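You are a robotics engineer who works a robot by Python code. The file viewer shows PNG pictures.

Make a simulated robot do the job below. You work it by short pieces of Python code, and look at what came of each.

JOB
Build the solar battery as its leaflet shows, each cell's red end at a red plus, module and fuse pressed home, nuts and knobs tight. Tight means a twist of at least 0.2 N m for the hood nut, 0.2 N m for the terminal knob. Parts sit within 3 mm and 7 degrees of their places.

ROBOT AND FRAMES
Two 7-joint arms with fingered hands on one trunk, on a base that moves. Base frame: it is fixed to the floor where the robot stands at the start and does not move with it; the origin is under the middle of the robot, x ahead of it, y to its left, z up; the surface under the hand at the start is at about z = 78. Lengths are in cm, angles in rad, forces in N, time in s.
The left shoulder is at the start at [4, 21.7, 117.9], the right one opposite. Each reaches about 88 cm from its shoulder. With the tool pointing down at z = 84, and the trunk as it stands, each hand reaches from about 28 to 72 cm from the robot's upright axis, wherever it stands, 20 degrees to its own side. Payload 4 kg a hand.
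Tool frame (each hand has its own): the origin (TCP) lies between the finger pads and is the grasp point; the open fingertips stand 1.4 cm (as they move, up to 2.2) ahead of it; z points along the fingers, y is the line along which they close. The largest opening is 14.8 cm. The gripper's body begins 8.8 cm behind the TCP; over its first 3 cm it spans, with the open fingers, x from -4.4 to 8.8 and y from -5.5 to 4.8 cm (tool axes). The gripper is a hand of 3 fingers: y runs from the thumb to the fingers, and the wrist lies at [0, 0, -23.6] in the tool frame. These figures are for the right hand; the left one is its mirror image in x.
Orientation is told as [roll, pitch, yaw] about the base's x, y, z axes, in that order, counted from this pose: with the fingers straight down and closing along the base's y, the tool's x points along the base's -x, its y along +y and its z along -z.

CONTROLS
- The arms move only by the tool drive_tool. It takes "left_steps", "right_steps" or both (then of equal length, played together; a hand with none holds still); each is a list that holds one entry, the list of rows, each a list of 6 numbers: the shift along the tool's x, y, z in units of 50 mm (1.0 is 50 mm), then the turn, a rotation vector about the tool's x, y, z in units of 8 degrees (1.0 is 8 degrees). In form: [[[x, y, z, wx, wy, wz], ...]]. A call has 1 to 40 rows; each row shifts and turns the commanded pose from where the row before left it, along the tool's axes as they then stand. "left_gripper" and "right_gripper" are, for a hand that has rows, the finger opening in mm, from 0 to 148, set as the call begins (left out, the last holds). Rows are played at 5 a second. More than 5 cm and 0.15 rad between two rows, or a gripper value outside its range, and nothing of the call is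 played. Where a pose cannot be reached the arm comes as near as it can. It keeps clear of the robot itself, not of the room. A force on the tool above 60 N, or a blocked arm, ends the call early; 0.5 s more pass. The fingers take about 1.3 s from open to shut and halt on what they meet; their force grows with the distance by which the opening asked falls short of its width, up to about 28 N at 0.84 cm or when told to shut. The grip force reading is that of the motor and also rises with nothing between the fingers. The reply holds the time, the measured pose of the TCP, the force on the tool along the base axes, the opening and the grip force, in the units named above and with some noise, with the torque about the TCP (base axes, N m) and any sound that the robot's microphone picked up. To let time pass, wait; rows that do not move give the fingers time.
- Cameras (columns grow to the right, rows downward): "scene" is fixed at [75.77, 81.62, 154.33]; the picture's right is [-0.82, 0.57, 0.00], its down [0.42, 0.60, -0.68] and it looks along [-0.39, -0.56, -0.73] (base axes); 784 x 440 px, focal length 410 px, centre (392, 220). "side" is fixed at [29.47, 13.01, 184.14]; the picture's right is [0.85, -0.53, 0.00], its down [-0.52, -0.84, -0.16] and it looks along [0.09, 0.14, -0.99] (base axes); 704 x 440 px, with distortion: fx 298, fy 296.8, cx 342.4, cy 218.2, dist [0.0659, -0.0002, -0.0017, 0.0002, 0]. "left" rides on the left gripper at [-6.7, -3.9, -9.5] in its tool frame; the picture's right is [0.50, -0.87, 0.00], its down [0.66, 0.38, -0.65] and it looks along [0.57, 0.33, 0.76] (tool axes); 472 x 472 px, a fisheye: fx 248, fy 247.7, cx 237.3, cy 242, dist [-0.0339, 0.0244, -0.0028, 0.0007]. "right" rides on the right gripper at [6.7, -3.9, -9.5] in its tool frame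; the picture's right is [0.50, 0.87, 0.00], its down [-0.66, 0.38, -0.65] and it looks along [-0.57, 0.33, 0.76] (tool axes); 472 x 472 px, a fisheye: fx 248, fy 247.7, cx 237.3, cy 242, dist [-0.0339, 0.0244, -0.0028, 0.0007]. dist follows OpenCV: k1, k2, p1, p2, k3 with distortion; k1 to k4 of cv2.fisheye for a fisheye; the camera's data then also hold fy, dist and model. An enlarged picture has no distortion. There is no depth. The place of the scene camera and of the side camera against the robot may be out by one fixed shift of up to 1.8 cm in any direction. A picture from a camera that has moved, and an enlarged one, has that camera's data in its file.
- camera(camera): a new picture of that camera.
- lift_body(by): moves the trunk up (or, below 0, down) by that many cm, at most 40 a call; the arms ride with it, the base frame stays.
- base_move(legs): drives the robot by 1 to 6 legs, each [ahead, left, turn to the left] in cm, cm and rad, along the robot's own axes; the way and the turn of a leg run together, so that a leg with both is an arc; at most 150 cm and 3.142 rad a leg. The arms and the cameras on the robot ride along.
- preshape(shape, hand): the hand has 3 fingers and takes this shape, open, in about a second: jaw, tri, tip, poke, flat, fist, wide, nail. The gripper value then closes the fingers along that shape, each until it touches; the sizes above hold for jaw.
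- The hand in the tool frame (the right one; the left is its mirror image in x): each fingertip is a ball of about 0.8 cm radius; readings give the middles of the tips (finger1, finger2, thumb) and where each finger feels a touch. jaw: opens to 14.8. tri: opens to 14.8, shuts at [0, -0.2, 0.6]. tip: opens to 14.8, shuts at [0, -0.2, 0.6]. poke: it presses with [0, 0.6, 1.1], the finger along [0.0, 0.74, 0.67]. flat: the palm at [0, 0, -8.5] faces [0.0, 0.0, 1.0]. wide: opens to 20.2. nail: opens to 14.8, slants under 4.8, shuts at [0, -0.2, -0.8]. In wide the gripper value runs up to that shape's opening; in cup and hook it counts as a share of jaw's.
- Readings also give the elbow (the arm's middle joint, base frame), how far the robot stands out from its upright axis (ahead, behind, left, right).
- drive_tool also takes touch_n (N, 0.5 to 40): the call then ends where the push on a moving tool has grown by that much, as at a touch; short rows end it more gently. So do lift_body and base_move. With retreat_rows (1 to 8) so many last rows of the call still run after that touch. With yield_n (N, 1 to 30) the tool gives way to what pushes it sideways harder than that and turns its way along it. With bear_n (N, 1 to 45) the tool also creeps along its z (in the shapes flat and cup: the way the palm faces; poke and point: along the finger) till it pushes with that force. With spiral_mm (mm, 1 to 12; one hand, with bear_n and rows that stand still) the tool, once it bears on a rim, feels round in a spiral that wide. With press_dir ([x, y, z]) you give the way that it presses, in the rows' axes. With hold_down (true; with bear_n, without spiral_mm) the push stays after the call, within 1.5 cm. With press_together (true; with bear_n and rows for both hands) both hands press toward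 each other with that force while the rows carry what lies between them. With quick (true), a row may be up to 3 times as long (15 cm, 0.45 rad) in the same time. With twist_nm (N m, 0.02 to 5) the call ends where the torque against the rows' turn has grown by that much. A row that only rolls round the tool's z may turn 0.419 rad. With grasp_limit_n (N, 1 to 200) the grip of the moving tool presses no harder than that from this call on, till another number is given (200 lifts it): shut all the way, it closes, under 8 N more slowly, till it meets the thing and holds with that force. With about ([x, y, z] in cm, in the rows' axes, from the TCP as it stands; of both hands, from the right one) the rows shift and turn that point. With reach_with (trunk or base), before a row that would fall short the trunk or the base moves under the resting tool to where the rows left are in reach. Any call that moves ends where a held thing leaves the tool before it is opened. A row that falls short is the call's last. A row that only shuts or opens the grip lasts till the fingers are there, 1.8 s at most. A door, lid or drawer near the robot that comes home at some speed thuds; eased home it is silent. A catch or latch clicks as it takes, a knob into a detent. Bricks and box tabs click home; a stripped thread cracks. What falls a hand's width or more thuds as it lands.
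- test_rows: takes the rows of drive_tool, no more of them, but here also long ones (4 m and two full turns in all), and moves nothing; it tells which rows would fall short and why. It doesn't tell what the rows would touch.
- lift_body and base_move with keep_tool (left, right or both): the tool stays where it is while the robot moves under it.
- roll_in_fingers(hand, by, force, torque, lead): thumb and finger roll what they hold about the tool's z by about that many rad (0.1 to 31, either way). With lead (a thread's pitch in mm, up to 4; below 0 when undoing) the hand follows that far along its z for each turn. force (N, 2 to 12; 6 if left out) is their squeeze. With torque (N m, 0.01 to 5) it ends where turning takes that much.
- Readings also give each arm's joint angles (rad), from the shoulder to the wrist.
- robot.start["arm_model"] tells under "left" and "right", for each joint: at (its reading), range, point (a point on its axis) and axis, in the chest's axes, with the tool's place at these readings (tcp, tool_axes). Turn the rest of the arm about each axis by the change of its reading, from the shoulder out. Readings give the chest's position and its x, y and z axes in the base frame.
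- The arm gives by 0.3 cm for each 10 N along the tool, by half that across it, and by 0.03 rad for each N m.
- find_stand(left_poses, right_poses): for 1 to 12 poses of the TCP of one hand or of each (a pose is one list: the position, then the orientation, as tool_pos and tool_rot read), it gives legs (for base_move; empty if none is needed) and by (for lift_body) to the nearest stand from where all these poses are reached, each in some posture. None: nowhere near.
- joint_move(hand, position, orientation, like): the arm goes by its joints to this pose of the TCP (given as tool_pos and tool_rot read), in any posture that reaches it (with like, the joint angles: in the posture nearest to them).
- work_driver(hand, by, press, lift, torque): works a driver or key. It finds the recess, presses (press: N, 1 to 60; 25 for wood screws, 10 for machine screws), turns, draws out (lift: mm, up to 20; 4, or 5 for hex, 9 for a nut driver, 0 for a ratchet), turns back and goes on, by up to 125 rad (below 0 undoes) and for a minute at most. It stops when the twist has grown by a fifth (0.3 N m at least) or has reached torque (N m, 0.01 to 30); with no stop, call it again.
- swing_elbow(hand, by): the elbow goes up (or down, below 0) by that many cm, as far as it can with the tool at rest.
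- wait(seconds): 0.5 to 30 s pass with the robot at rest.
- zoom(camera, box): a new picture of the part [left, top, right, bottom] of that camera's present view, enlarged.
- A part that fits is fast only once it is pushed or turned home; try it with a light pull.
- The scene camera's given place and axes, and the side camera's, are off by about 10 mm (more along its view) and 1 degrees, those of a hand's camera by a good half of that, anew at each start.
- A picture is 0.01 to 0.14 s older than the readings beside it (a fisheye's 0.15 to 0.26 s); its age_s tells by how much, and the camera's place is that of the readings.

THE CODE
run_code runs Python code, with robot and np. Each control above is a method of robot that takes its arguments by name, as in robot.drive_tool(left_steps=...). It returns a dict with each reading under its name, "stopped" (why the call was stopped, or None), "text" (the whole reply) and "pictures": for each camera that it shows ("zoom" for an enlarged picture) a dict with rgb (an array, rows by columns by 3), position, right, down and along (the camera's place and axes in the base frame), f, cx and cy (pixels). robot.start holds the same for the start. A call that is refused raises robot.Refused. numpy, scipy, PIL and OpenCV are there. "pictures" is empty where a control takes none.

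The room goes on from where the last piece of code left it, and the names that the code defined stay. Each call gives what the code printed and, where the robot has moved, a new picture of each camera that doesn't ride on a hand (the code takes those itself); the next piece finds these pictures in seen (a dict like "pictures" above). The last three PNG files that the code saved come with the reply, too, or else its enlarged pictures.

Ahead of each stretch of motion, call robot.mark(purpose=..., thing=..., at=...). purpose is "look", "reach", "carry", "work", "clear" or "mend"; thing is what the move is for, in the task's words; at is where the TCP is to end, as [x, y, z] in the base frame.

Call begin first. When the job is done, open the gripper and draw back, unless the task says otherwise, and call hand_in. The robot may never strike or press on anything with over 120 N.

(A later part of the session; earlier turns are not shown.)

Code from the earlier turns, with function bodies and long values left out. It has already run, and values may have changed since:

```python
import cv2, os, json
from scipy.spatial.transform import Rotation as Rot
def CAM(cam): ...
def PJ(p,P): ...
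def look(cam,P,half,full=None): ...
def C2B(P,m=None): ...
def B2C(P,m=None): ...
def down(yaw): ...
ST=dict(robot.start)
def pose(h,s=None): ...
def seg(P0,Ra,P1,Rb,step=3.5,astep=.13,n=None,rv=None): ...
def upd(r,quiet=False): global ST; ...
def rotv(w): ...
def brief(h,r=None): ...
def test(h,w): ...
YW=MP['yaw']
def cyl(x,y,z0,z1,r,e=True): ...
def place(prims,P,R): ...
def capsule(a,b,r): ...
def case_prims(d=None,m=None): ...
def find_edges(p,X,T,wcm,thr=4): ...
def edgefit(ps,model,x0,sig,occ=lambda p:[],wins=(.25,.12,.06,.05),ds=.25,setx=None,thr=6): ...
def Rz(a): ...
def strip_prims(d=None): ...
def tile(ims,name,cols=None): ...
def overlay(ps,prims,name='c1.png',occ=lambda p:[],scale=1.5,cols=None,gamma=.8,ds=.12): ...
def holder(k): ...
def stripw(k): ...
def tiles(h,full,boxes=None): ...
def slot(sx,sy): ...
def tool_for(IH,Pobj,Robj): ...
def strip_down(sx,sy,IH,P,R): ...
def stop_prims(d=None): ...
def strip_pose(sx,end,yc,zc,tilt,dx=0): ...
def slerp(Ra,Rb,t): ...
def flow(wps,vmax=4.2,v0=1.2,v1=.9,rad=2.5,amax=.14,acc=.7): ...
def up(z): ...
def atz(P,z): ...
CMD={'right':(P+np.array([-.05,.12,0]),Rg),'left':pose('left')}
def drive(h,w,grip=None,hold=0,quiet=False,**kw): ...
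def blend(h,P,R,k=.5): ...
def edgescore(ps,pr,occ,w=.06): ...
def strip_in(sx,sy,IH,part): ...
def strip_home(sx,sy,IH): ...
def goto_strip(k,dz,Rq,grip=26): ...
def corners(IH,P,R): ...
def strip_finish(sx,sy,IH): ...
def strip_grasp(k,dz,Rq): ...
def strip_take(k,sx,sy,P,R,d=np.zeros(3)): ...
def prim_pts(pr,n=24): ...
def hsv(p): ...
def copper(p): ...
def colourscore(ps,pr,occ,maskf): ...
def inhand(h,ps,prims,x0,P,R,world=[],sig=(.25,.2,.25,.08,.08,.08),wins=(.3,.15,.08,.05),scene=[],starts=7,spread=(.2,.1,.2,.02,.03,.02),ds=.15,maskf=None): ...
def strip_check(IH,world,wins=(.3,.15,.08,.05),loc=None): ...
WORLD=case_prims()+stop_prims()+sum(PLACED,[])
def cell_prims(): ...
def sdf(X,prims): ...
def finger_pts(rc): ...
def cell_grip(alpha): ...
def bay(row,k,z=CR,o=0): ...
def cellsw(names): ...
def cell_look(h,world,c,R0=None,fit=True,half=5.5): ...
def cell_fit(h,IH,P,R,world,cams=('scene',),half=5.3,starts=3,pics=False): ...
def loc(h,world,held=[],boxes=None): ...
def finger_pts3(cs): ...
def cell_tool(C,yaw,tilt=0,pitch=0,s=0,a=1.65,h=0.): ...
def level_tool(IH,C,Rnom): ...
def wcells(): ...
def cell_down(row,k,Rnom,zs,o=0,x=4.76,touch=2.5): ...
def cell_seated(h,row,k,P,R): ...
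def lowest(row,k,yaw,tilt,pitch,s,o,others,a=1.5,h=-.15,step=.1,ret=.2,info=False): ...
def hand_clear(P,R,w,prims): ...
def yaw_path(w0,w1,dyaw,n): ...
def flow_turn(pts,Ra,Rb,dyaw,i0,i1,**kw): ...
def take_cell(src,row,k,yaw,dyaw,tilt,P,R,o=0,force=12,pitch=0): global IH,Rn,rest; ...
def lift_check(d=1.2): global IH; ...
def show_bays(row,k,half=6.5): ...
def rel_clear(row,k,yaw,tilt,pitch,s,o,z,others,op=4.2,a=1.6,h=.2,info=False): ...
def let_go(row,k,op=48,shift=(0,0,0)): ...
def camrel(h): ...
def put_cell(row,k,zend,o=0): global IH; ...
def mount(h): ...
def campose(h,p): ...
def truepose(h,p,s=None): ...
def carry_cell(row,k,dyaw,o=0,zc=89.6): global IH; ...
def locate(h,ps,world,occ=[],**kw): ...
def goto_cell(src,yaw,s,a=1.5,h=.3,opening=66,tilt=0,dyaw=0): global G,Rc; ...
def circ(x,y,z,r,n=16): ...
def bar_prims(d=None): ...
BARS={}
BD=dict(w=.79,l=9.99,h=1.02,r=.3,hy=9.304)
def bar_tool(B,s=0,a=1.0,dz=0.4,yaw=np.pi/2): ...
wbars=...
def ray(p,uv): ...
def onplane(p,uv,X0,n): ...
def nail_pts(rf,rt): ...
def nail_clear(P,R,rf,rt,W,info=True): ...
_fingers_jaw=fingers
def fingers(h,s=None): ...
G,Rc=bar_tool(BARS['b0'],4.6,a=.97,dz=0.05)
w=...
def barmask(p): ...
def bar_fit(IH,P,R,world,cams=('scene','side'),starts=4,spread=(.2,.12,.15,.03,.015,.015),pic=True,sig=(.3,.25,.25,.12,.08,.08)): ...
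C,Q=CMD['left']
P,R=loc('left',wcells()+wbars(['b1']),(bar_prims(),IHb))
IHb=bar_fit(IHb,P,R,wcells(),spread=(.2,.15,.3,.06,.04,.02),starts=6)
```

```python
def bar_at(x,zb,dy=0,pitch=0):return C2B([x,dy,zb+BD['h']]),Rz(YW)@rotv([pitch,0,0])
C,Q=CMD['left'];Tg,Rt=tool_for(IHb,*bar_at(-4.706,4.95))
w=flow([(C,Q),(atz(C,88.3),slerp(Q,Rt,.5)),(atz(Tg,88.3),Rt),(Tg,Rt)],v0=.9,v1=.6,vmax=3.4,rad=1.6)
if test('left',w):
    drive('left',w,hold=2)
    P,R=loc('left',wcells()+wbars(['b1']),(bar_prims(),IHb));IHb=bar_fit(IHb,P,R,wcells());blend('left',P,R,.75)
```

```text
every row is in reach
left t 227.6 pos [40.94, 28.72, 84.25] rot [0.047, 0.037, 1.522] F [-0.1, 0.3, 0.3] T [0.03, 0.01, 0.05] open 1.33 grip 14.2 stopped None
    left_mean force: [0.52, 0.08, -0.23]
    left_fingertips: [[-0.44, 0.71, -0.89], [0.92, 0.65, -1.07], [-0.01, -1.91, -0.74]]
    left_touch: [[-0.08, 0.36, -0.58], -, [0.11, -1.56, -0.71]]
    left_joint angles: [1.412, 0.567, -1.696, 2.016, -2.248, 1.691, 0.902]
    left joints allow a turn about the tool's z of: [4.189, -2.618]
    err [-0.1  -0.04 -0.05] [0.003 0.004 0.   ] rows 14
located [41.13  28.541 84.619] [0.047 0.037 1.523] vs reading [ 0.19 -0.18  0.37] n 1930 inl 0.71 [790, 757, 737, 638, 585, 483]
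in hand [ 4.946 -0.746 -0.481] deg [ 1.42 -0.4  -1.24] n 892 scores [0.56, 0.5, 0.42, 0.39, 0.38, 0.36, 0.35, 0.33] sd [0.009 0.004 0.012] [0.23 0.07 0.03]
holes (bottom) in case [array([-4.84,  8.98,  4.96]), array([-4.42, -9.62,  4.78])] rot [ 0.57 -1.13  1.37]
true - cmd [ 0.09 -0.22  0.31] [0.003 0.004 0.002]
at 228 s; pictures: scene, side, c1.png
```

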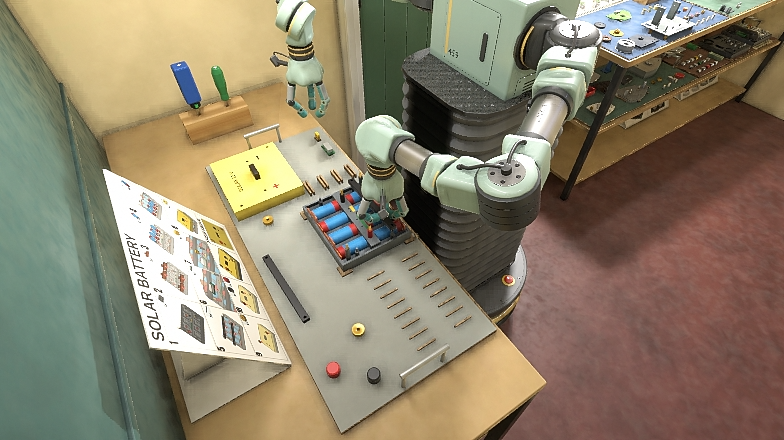

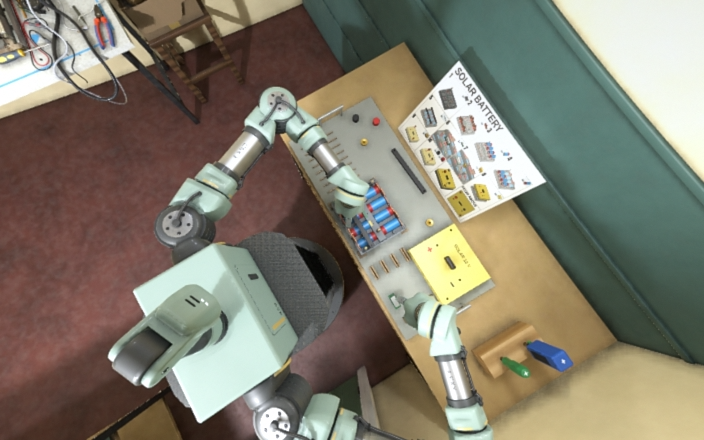

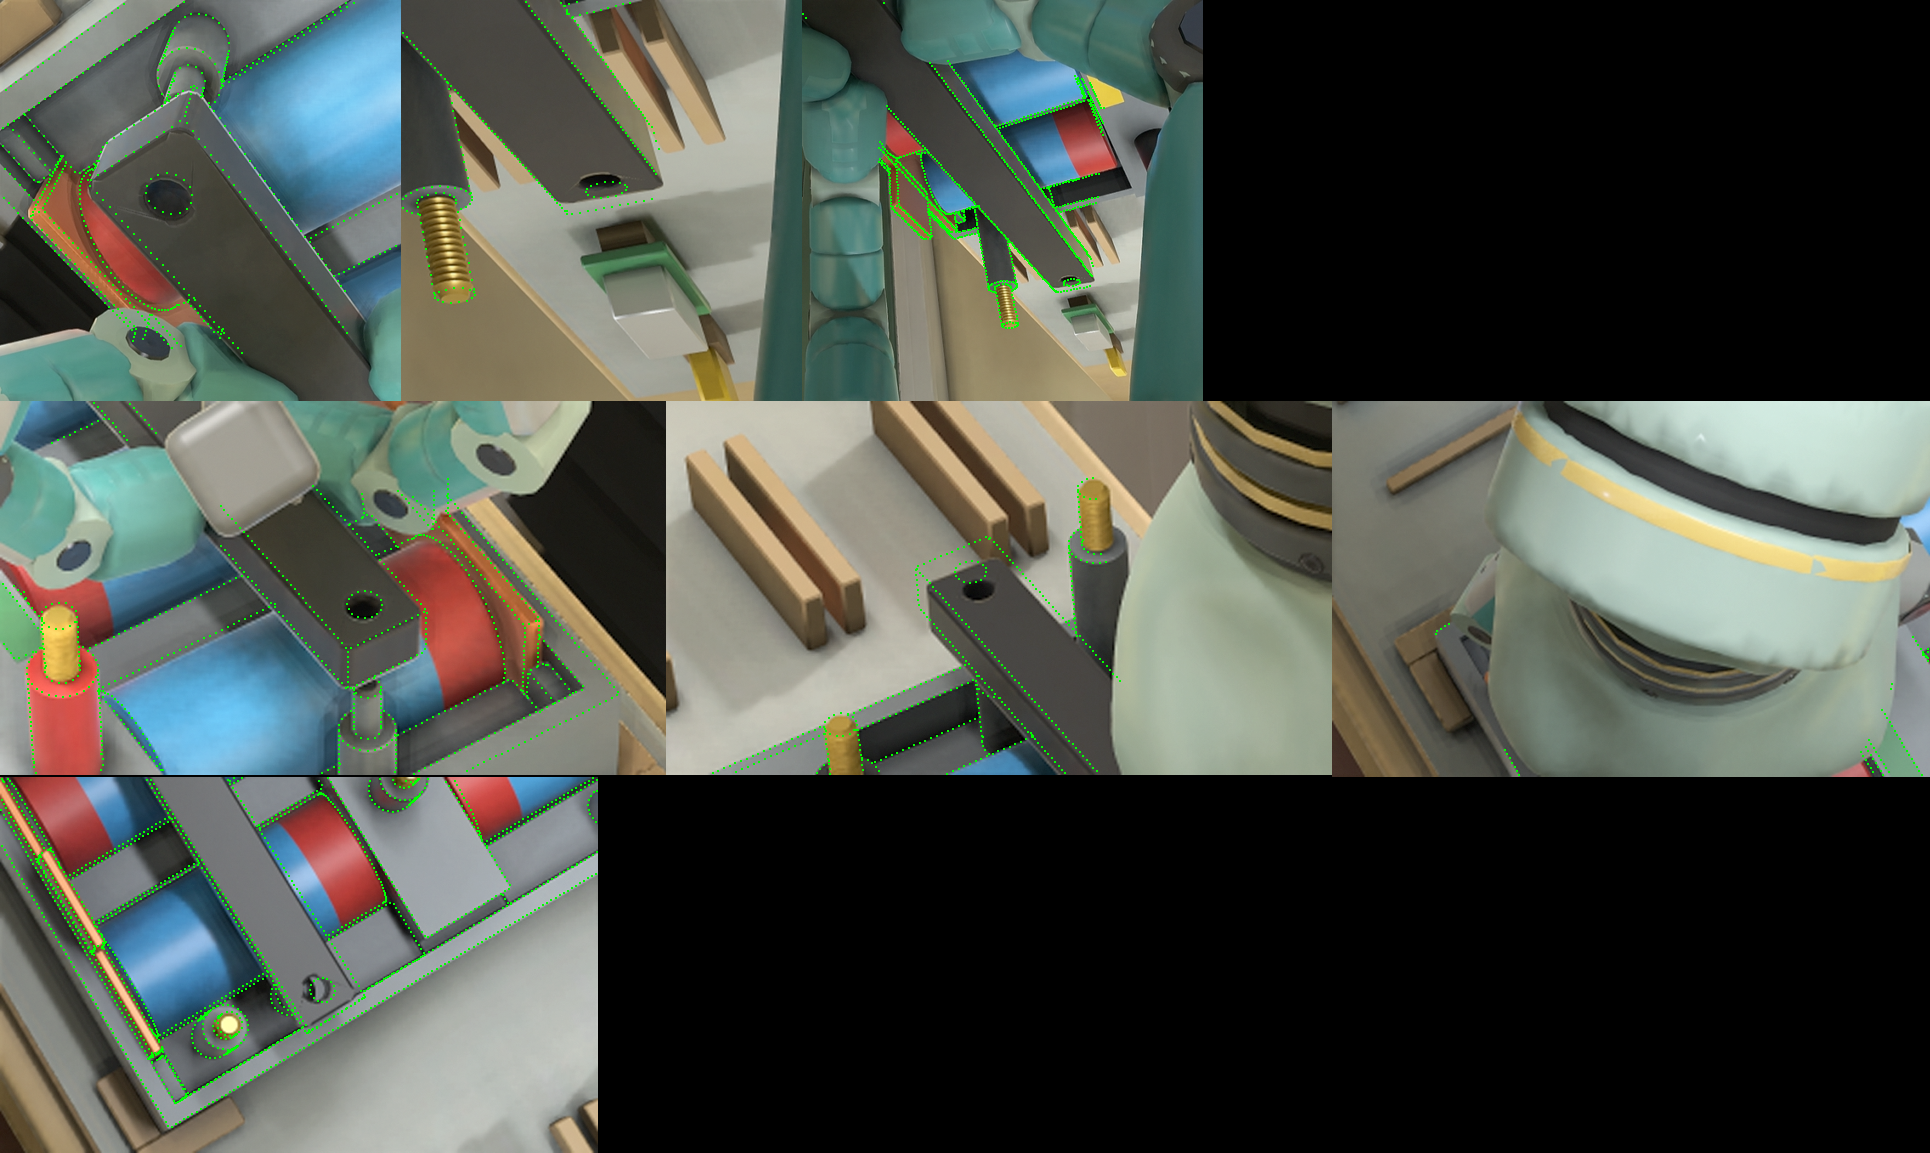

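```python
def bar_fit2(IH,P,R,world,pitches=(0,.02,.04,-.02),pic=True):
    Pb,Rb=P+R@IH[0],R@IH[1];ends=[Pb+Rb@[0,s*8.6,-.3] for s in(1,-1)];Lf=CAM('left');js=[]
    for e in ends:
        uv=PJ(Lf,e[None])[0]
        if np.hypot(*(uv-[237,242]))<262 and 5<uv.min() and uv.max()<467:js.append(look('left',e,2.4,Lf))
    js.append(look('left',Pb,4.5,Lf))
    sc=[look(c,e,2.6) for c in('scene','side') for e in ends]
    fo=[q for q in fingers('left')[:-1]]+place([cyl(0,0,-14,-9,4.4,False),cyl(0,0,-22,-14,3.3,False)],P,R)+world;res=[]
    g=Pb+Rb@[0,(Rb.T@(P-Pb))[1],-.5]
    for pt in pitches:
      for yw in(0,.012,-.012):
        D=Rb@rotv([pt,0,yw])@Rb.T;P1=g+D@(Pb-g);R1=D@Rb
        m=lambda x:place(bar_prims(),P1+x[:3],rotv(x[3:])@R1)
        x,info=edgefit(js+sc,m,np.zeros(6),(.25,.25,.25,.04,.08,.04),occ=lambda p:fo,wins=(.2,.12,.07,.05),ds=.12)
        res.append((edgescore(js+sc,m(x),fo),P1+x[:3],rotv(x[3:])@R1,info))
    res.sort(key=lambda a:-a[0]);_,Pb,Rb,info=res[0];IH=(R.T@(Pb-P),R.T@Rb)
    print('scores',[round(float(a[0]),2) for a in res[:6]],'n',info['n'],'in hand',IH[0].round(2),'grip point',(R.T@(Pb+Rb@[0,(Rb.T@(P-Pb))[1],0]-P)).round(2),np.degrees(Rot.from_matrix((down(np.pi/2)@IH[1])).as_rotvec()).round(2))
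    print('holes (bottom) in case',[B2C(Pb+Rb@[0,s*BD['hy'],-BD['h']]).round(2) for s in(1,-1)],'rot',np.degrees(Rot.from_matrix(Rz(-YW)@Rb).as_rotvec()).round(2))
    if pic:overlay(js+sc,place(bar_prims(),Pb,Rb)+world,occ=lambda p:fo,scale=.85,cols=3)
    return IH
IHb=bar_fit2(IHb,P,R,wcells())
```

```text
scores [0.63, 0.62, 0.59, 0.59, 0.59, 0.57] n 992 in hand [ 4.97 -0.72 -0.37] grip point [ 0.01 -0.5  -0.62] [ 2.97 -4.15  2.33]
holes (bottom) in case [array([-4.84,  8.97,  4.9 ]), array([-4.48, -9.64,  4.62])] rot [ 0.88 -1.41  1.19]
at 228 s; pictures: c1.png
```

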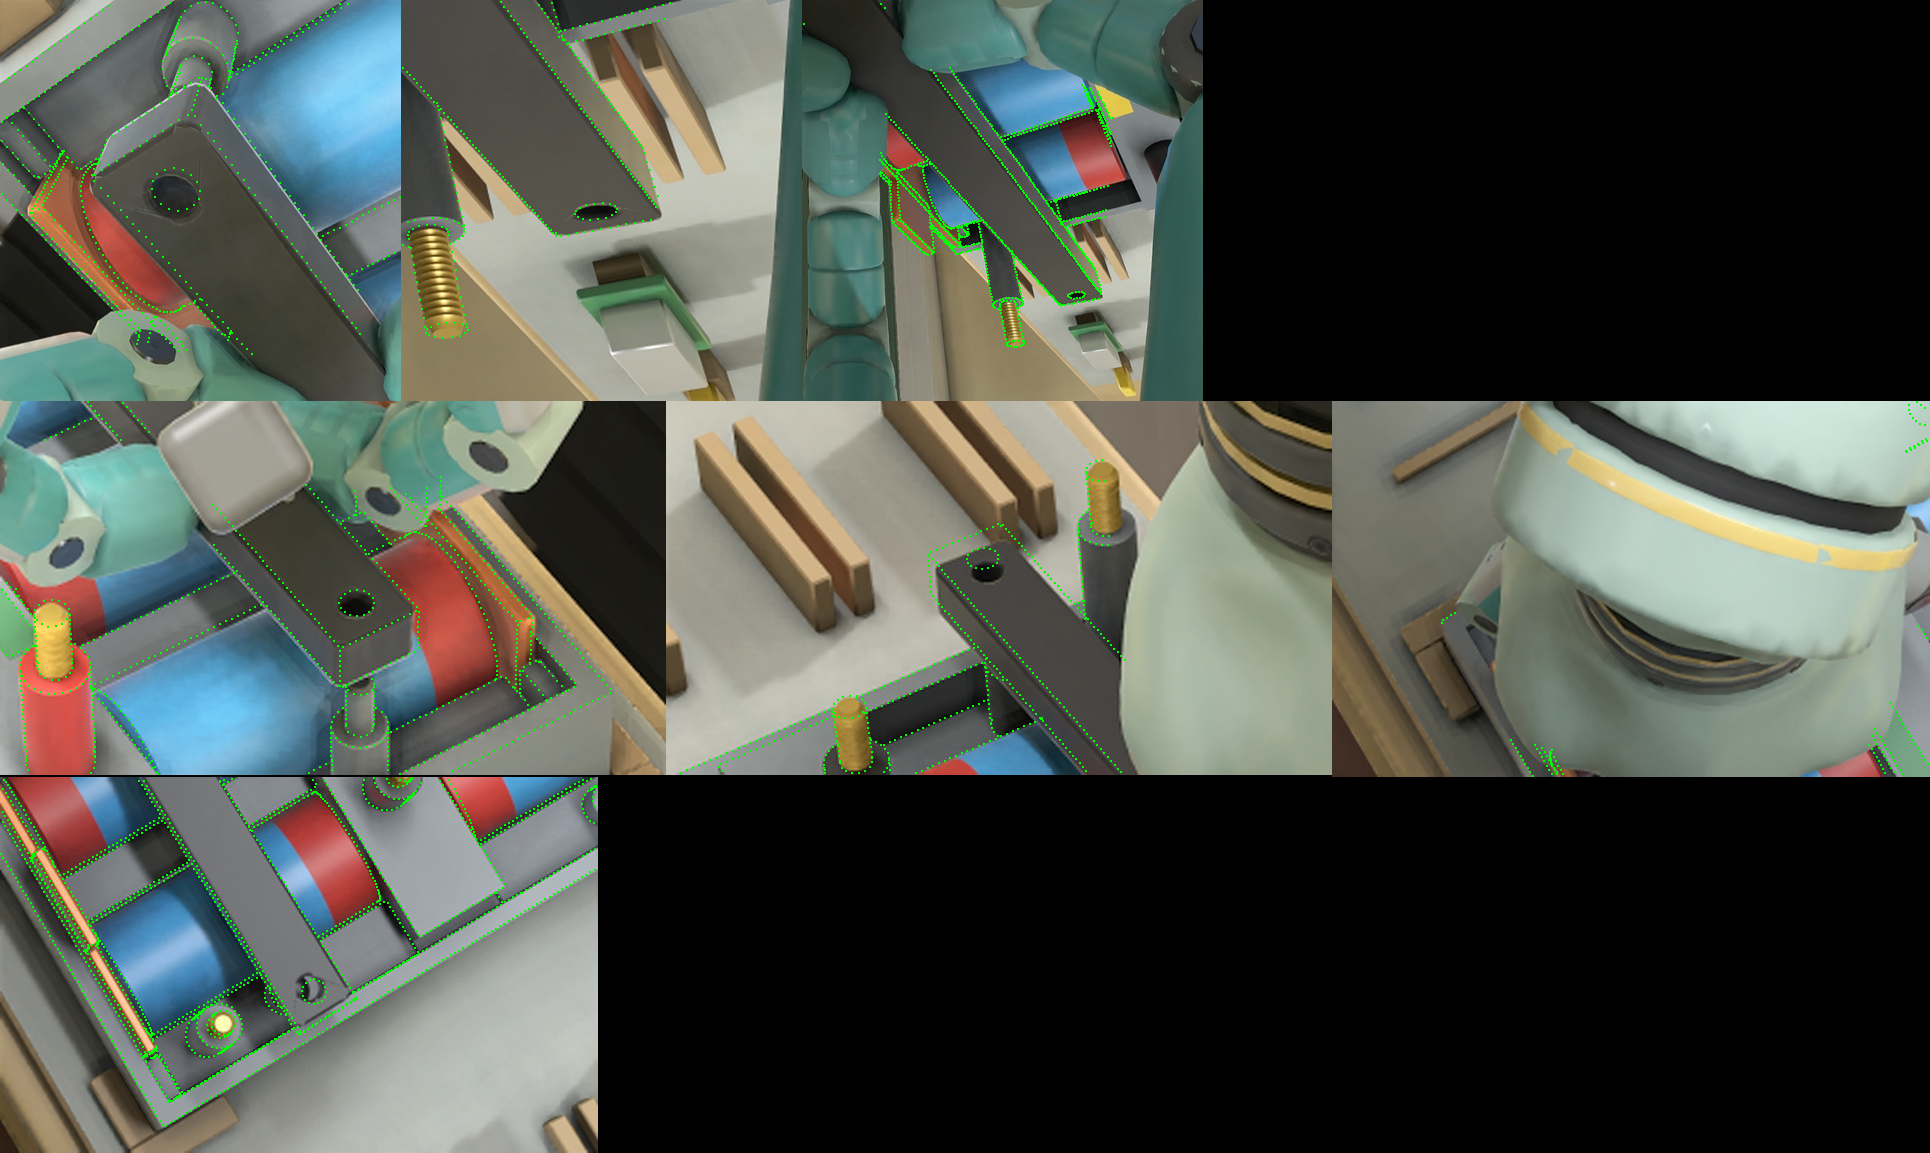

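```python
upd(robot.wait(seconds=.5),True);brief('left')
P,R=loc('left',wcells()+wbars(['b1']),(bar_prims(),IHb));IHb=bar_fit2(IHb,P,R,wcells(),pitches=(0,.02,-.02))
print(CMD['left'][0],Tg)
```

```text
left t 228.1 pos [40.95, 28.74, 84.23] rot [0.047, 0.037, 1.522] F [0.0, -0.5, -0.6] T [0.04, 0.01, 0.01] open 1.33 grip 14.3 stopped None
    left_mean force: [-0.16, 0.1, -0.42]
    left_fingertips: [[-0.44, 0.71, -0.89], [0.92, 0.65, -1.07], [-0.01, -1.91, -0.74]]
    left_touch: [[-0.07, 0.29, -0.64], -, [0.09, -1.47, -0.68]]
    left_joint angles: [1.412, 0.567, -1.696, 2.016, -2.248, 1.689, 0.902]
located [41.139 28.66  84.242] [0.047 0.038 1.523] vs reading [ 0.19 -0.08  0.01] n 1901 inl 0.71 [797, 781, 770, 743, 713, 545]
scores [0.84, 0.83, 0.83, 0.83, 0.82, 0.82] n 1238 in hand [ 4.91 -0.77 -0.6 ] grip point [ 0.04 -0.59 -0.93] [ 3.93 -3.55  2.03]
holes (bottom) in case [array([-4.72,  9.16,  4.91]), array([-4.47, -9.43,  4.33])] rot [ 1.79 -0.85  0.83]
[41.108 28.596 84.54 ] [41.045 28.759 84.304]
at 228 s; pictures: scene, side, c1.png
```

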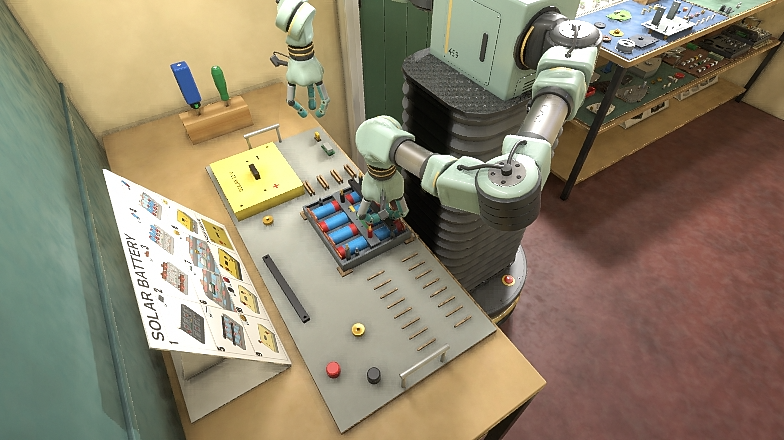

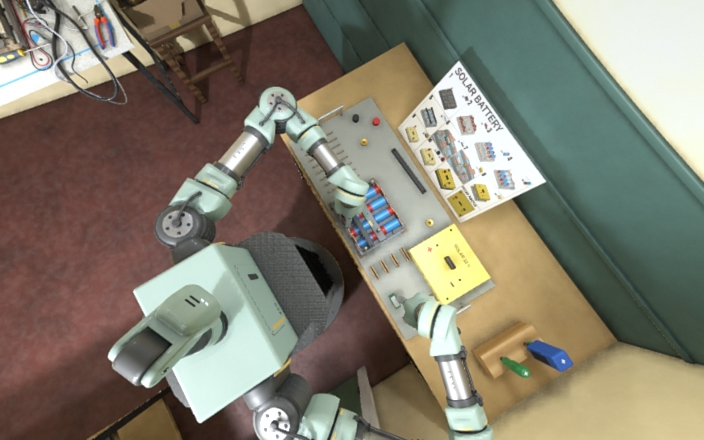

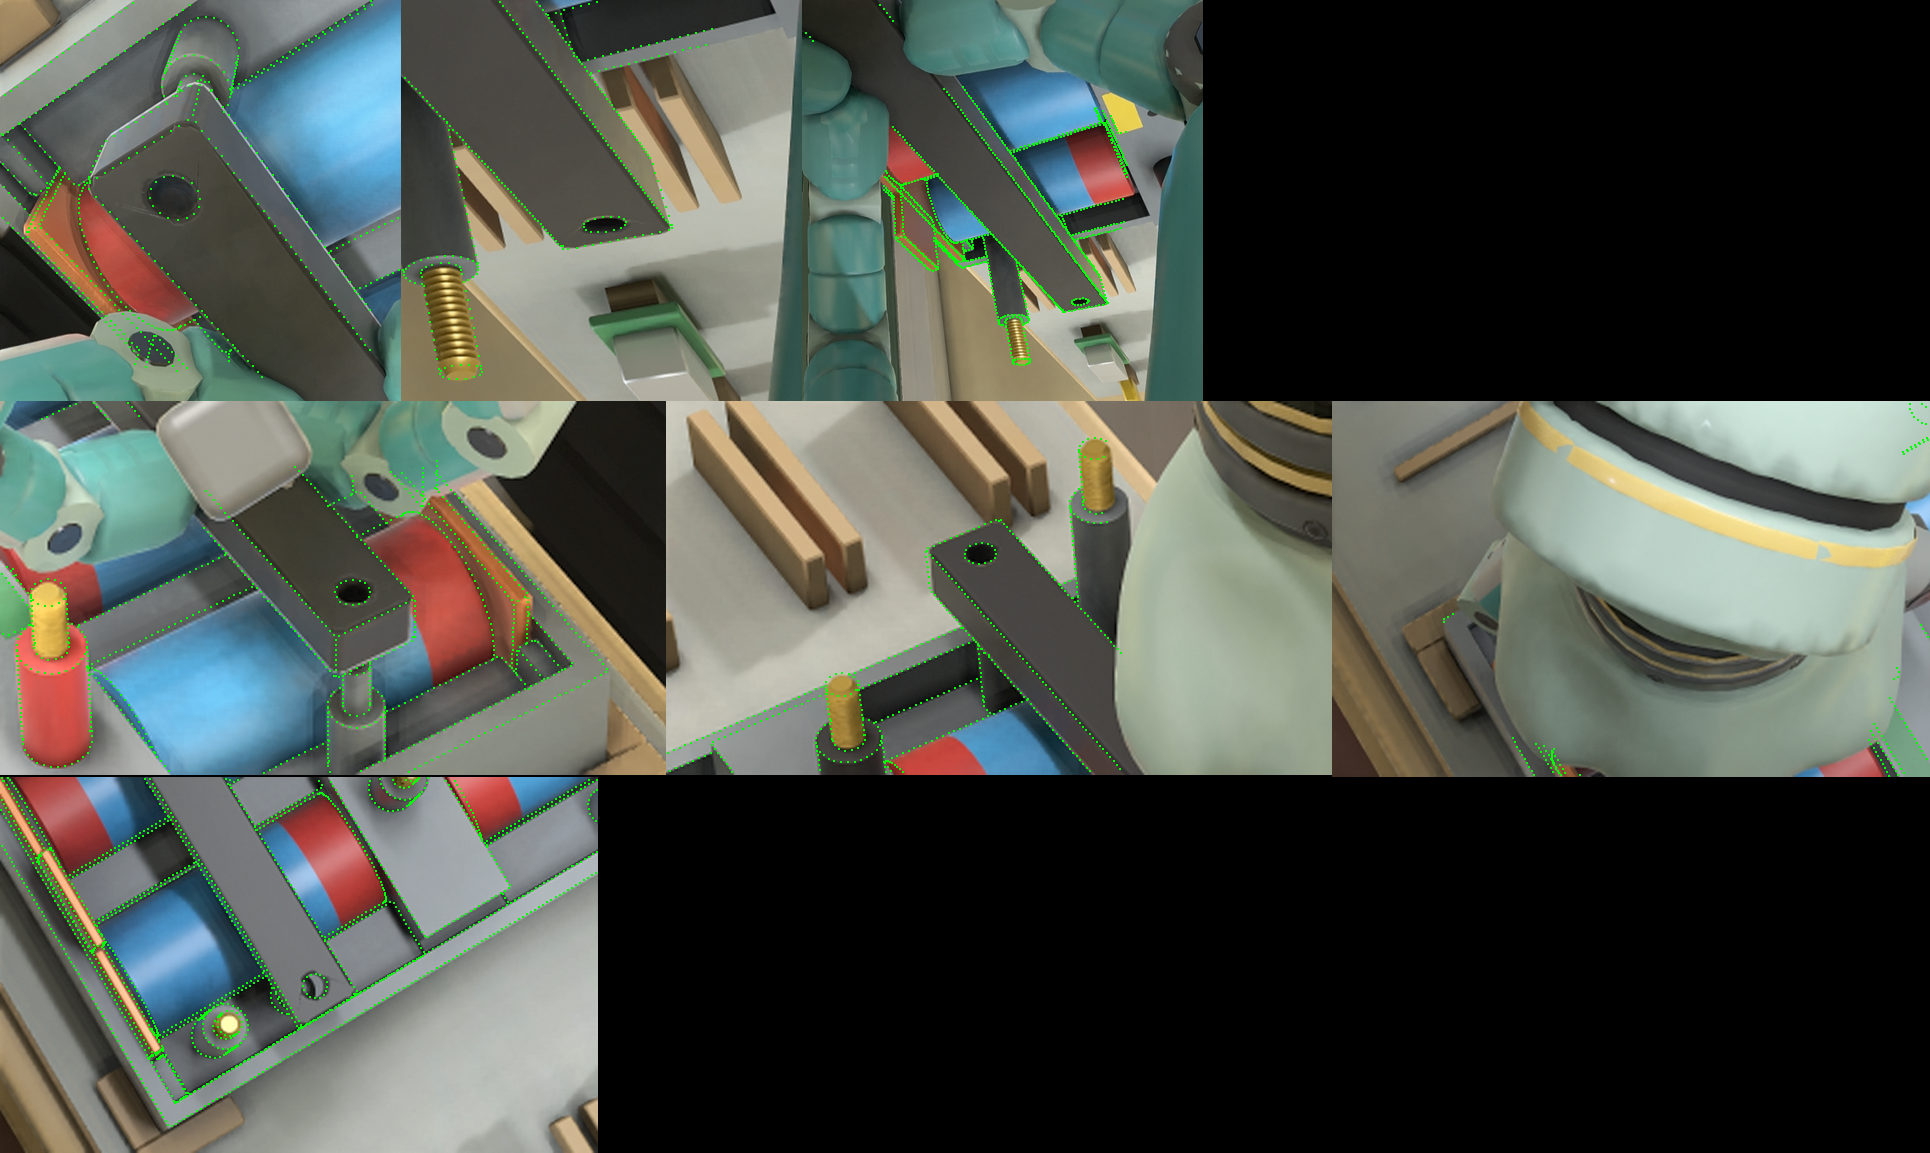

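```python
def settle(h='left'):upd(robot.wait(seconds=.5),True)
CMD['left']=(P,R)
T=tool_for(IHb,*bar_at(-4.706,4.53,.02,.011))
drive('left',[CMD['left']]+seg(*CMD['left'],*T,n=2),hold=4)
P,R=loc('left',wcells()+wbars(['b1']),(bar_prims(),IHb));IHb=bar_fit2(IHb,P,R,wcells(),pitches=(0,.015));print(P-T[0])
```

```text
left t 229.4 pos [40.78, 28.85, 84.01] rot [0.063, 0.056, 1.508] F [0.1, 0.0, -0.7] T [-0.01, 0.01, 0.01] open 1.33 grip 13.5 stopped None
    left_mean force: [-0.01, 0.07, -0.18]
    left_fingertips: [[-0.44, 0.71, -0.89], [0.92, 0.65, -1.07], [-0.01, -1.91, -0.74]]
    left_touch: [[-0.11, 0.29, -0.6], -, [0.13, -1.54, -0.74]]
    left_joint angles: [1.401, 0.581, -1.691, 2.007, -2.227, 1.674, 0.869]
    left joints allow a turn about the tool's z of: [4.014, -2.618]
    err [-0.33  0.01 -0.06] [ 0.003  0.002 -0.001] rows 6
located [41.037 28.852 84.005] [0.06  0.056 1.509] vs reading [ 0.26  0.   -0.  ] n 1884 inl 0.72 [800, 796, 784, 773, 726, 592]
scores [0.84, 0.83, 0.83, 0.83, 0.83, 0.82] n 1251 in hand [ 4.85 -0.78 -0.66] grip point [ 0.05 -0.62 -1.01] [ 4.27 -3.27  1.79]
holes (bottom) in case [array([-4.71,  9.41,  4.69]), array([-4.83, -9.19,  4.32])] rot [ 1.12  0.22 -0.27]
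[-0.074  0.01  -0.062]
at 229 s; pictures: scene, side, c1.png
```

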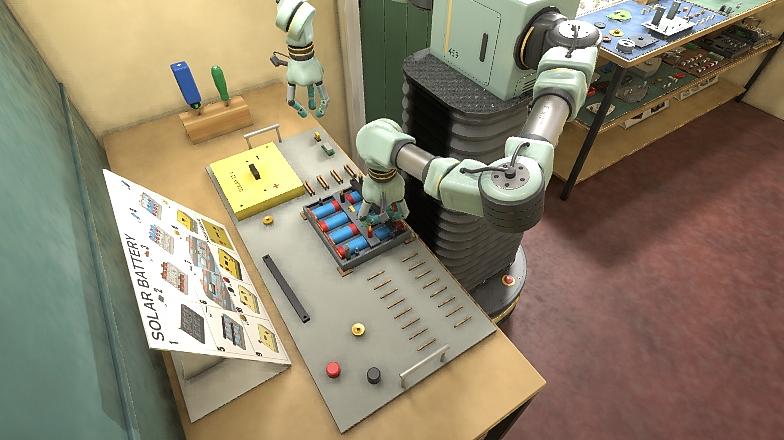

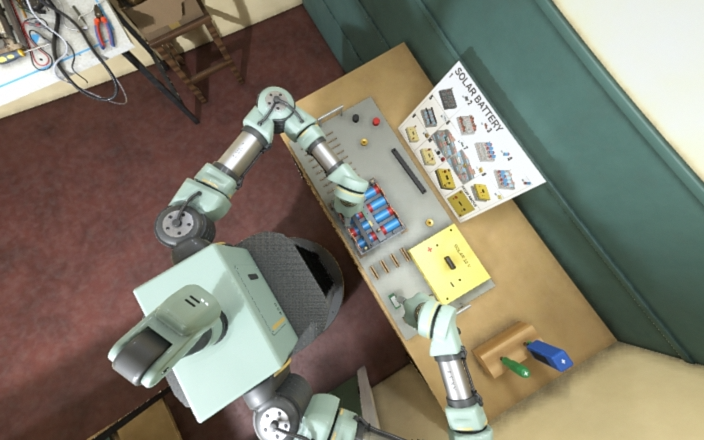

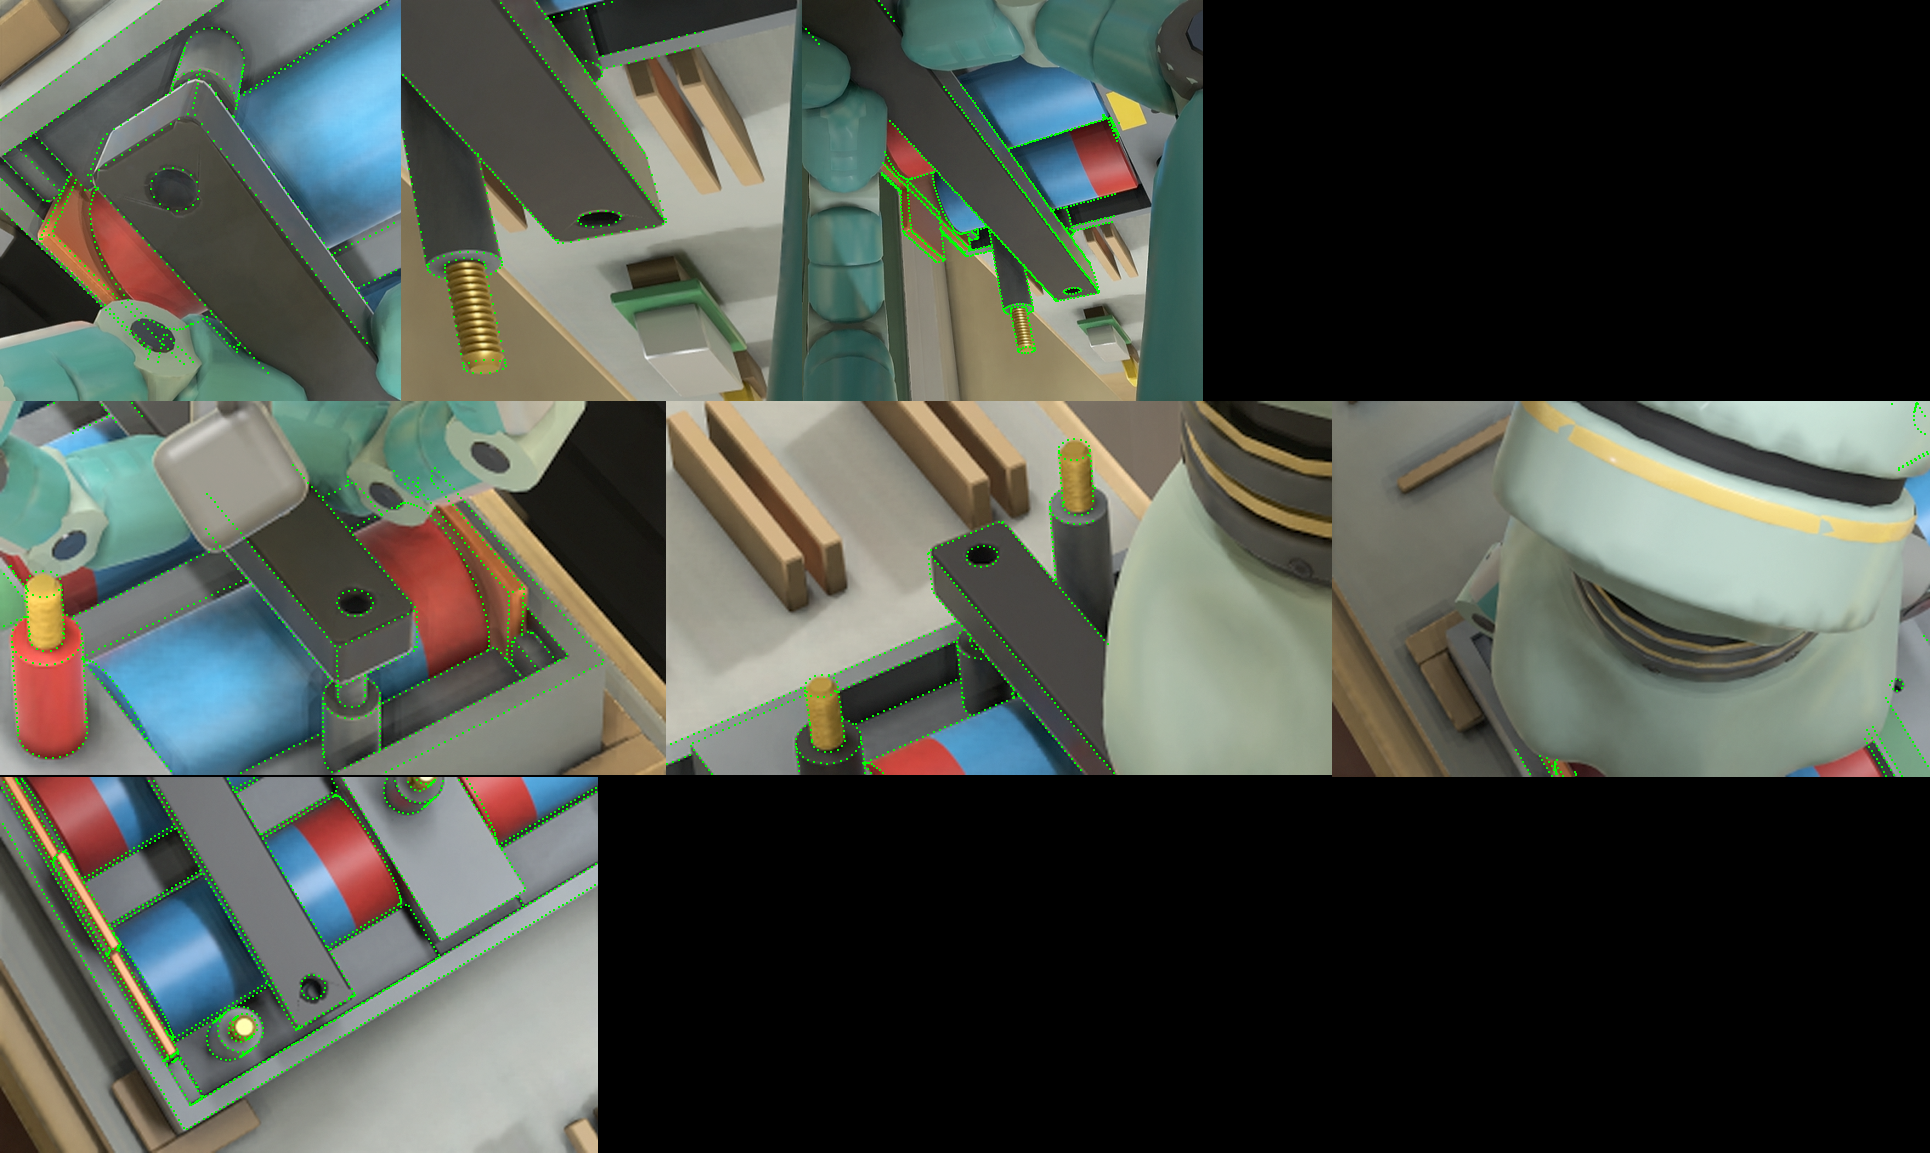

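```python
CMD['left']=(P,R)
T1=tool_for(IHb,*bar_at(-4.706,4.46,0,.018));T2=tool_for(IHb,*bar_at(-4.706,4.2,0,.022))
drive('left',[CMD['left'],T1]+seg(*T1,*T2,n=2),hold=4)
P,R=loc('left',wcells()+wbars(['b1']),(bar_prims(),IHb));IHb=bar_fit2(IHb,P,R,wcells(),pitches=(0,-.015));print(P-T2[0])
```

```text
left t 230.9 pos [40.79, 28.71, 83.72] rot [0.058, 0.059, 1.508] F [-0.8, -0.4, -1.3] T [0.04, 0.01, -0.01] open 1.33 grip 14.3 stopped None
    left_mean force: [0.22, -0.03, -0.37]
    left_fingertips: [[-0.44, 0.71, -0.89], [0.92, 0.65, -1.07], [-0.01, -1.91, -0.74]]
    left_touch: [[-0.16, 0.33, -0.61], -, [0.12, -1.5, -0.7]]
    left_joint angles: [1.395, 0.583, -1.691, 2.007, -2.236, 1.665, 0.874]
    left joints allow a turn about the tool's z of: [4.189, -2.618]
    err [-0.29 -0.05  0.01] [-0.006  0.002 -0.005] rows 7
located [41.085 28.776 83.733] [0.054 0.06  1.509] vs reading [0.3  0.07 0.01] n 1783 inl 0.7 [763, 751, 745, 742, 741, 725]
scores [0.83, 0.83, 0.83, 0.83, 0.83, 0.83] n 1261 in hand [ 4.85 -0.78 -0.65] grip point [ 0.05 -0.62 -1.  ] [ 4.27 -3.32  1.79]
holes (bottom) in case [array([-4.67,  9.33,  4.39]), array([-4.77, -9.27,  4.11])] rot [ 0.87 -0.17 -0.24]
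[0.008 0.015 0.022]
at 231 s; pictures: scene, side, c1.png
```

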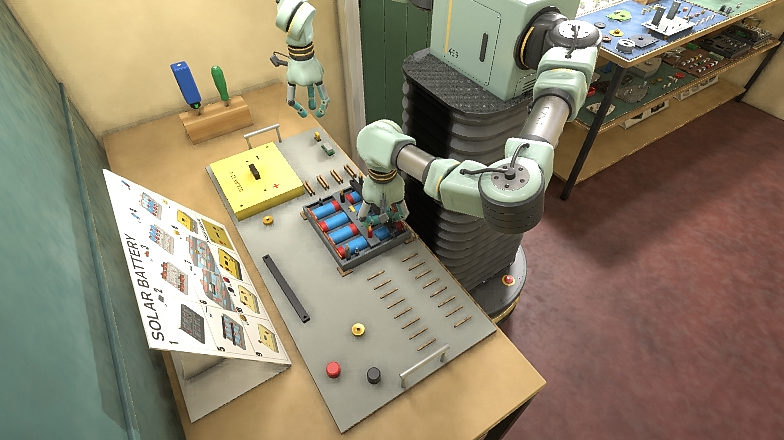

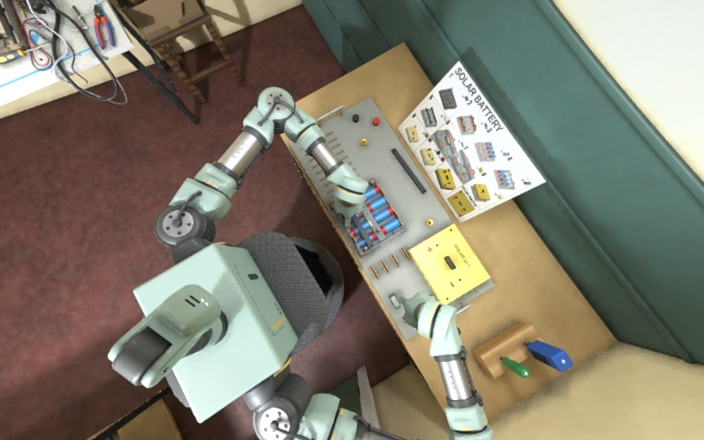

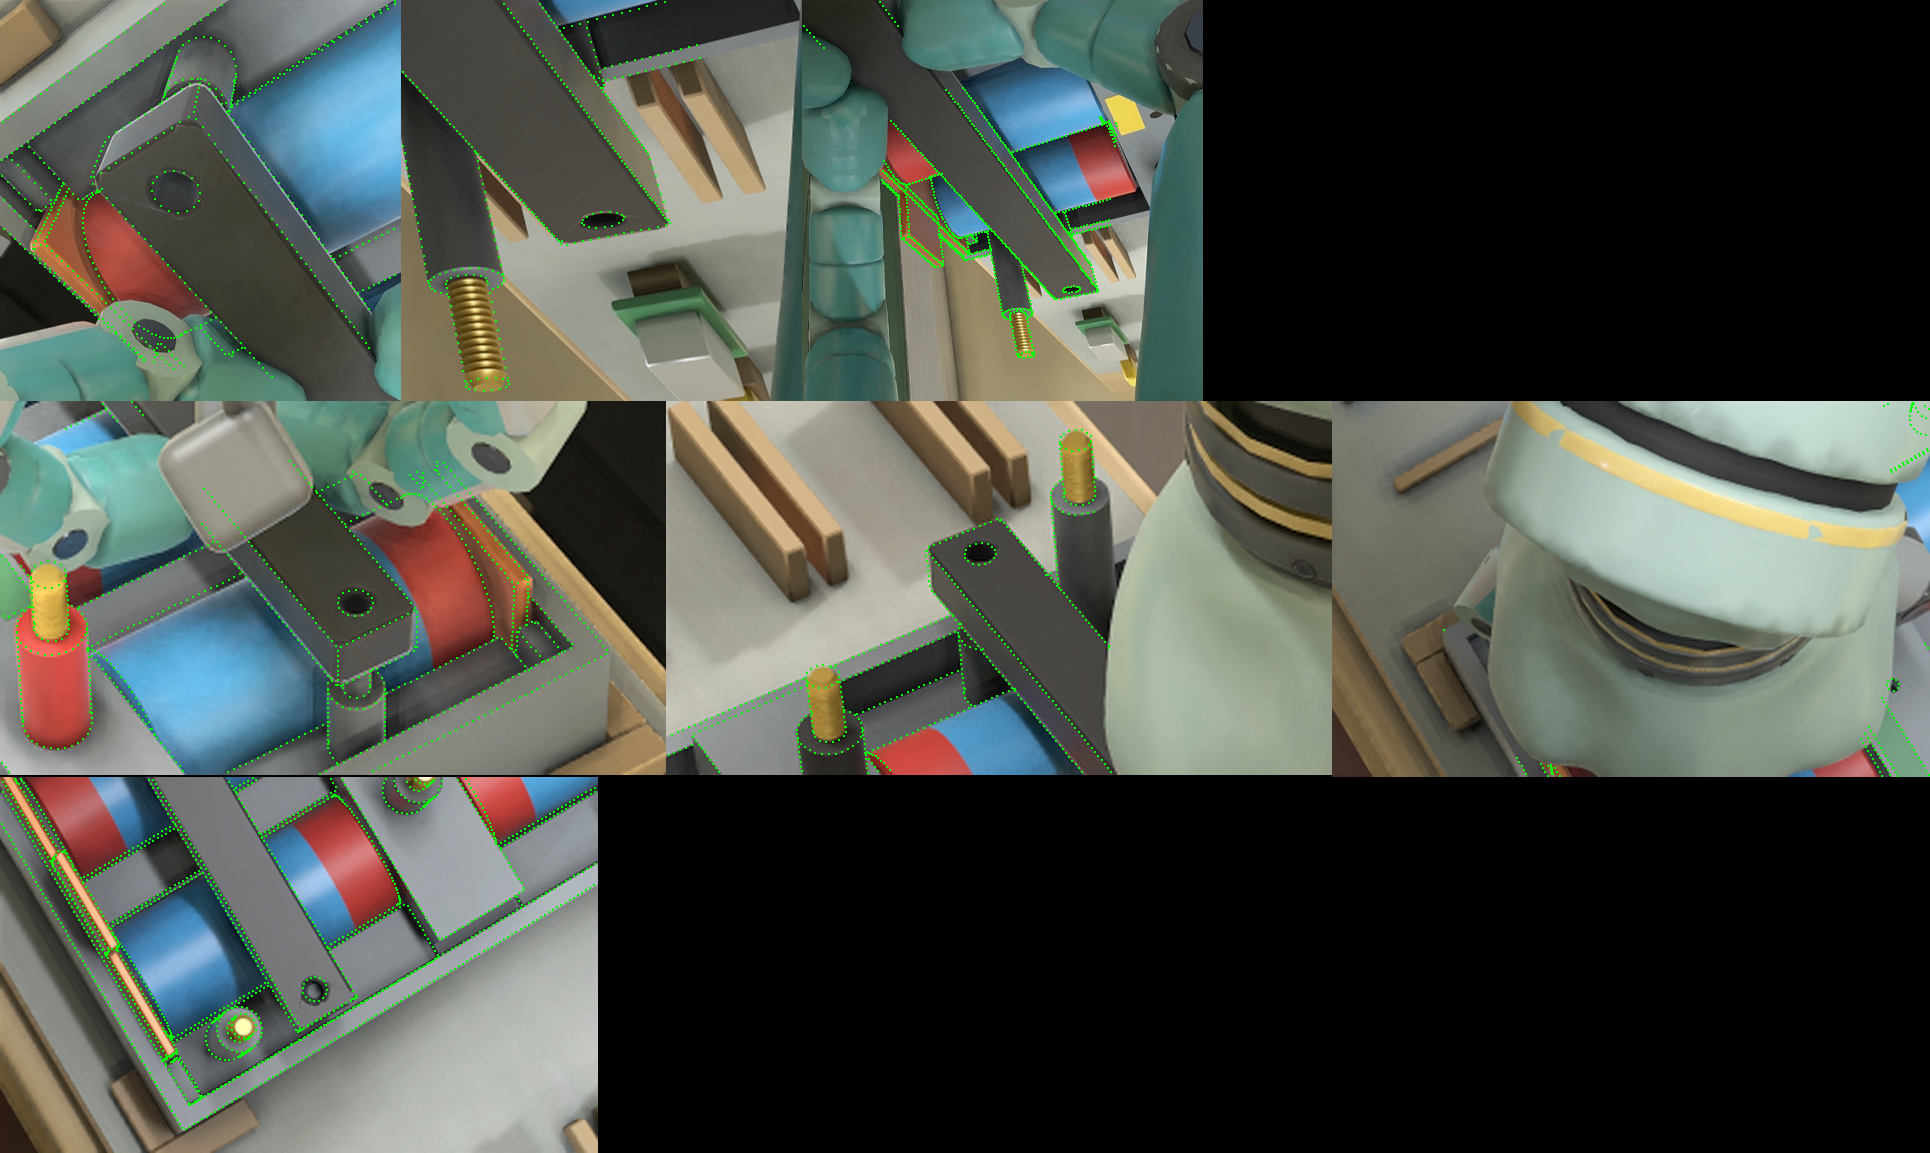

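```python
T3=tool_for(IHb,*bar_at(-4.706,3.2,0,.006))
drive('left',[CMD['left']]+seg(*CMD['left'],*T3,n=5),touch_n=2.5,hold=3)
if ST['stopped']:settle()
P,R=loc('left',wcells()+wbars(['b1']),(bar_prims(),IHb));IHb=bar_fit2(IHb,P,R,wcells(),pitches=(0,-.02));print(P-T3[0])
```

```text
left t 232.7 pos [40.84, 28.76, 82.77] rot [0.056, 0.07, 1.516] F [0.2, 0.4, 0.3] T [0.0, -0.01, 0.02] open 1.33 grip 14.0 stopped None
    left_mean force: [-0.23, -0.18, -0.28]
    left_fingertips: [[-0.44, 0.71, -0.89], [0.92, 0.65, -1.07], [-0.01, -1.91, -0.74]]
    left_touch: [[-0.03, 0.28, -0.6], -, [0.12, -1.48, -0.77]]
    left_joint angles: [1.37, 0.588, -1.691, 1.998, -2.25, 1.642, 0.881]
    left joints allow a turn about the tool's z of: [4.189, -2.618]
    err [-0.24  0.01  0.13] [-0.001 -0.001  0.003] rows 8
located [41.121 28.767 82.749] [0.056 0.071 1.517] vs reading [ 0.28  0.01 -0.02] n 1507 inl 0.74 [642, 628, 594, 557, 542, 515]
scores [0.83, 0.82, 0.82, 0.82, 0.82, 0.74] n 1251 in hand [ 4.84 -0.76 -0.64] grip point [ 0.06 -0.62 -1.  ] [ 4.32 -3.32  1.59]
holes (bottom) in case [array([-4.65,  9.34,  3.35]), array([-4.67, -9.26,  3.26])] rot [ 0.29 -0.05  0.02]
[0.043 0.018 0.108]
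at 233 s; pictures: scene, side, c1.png
```

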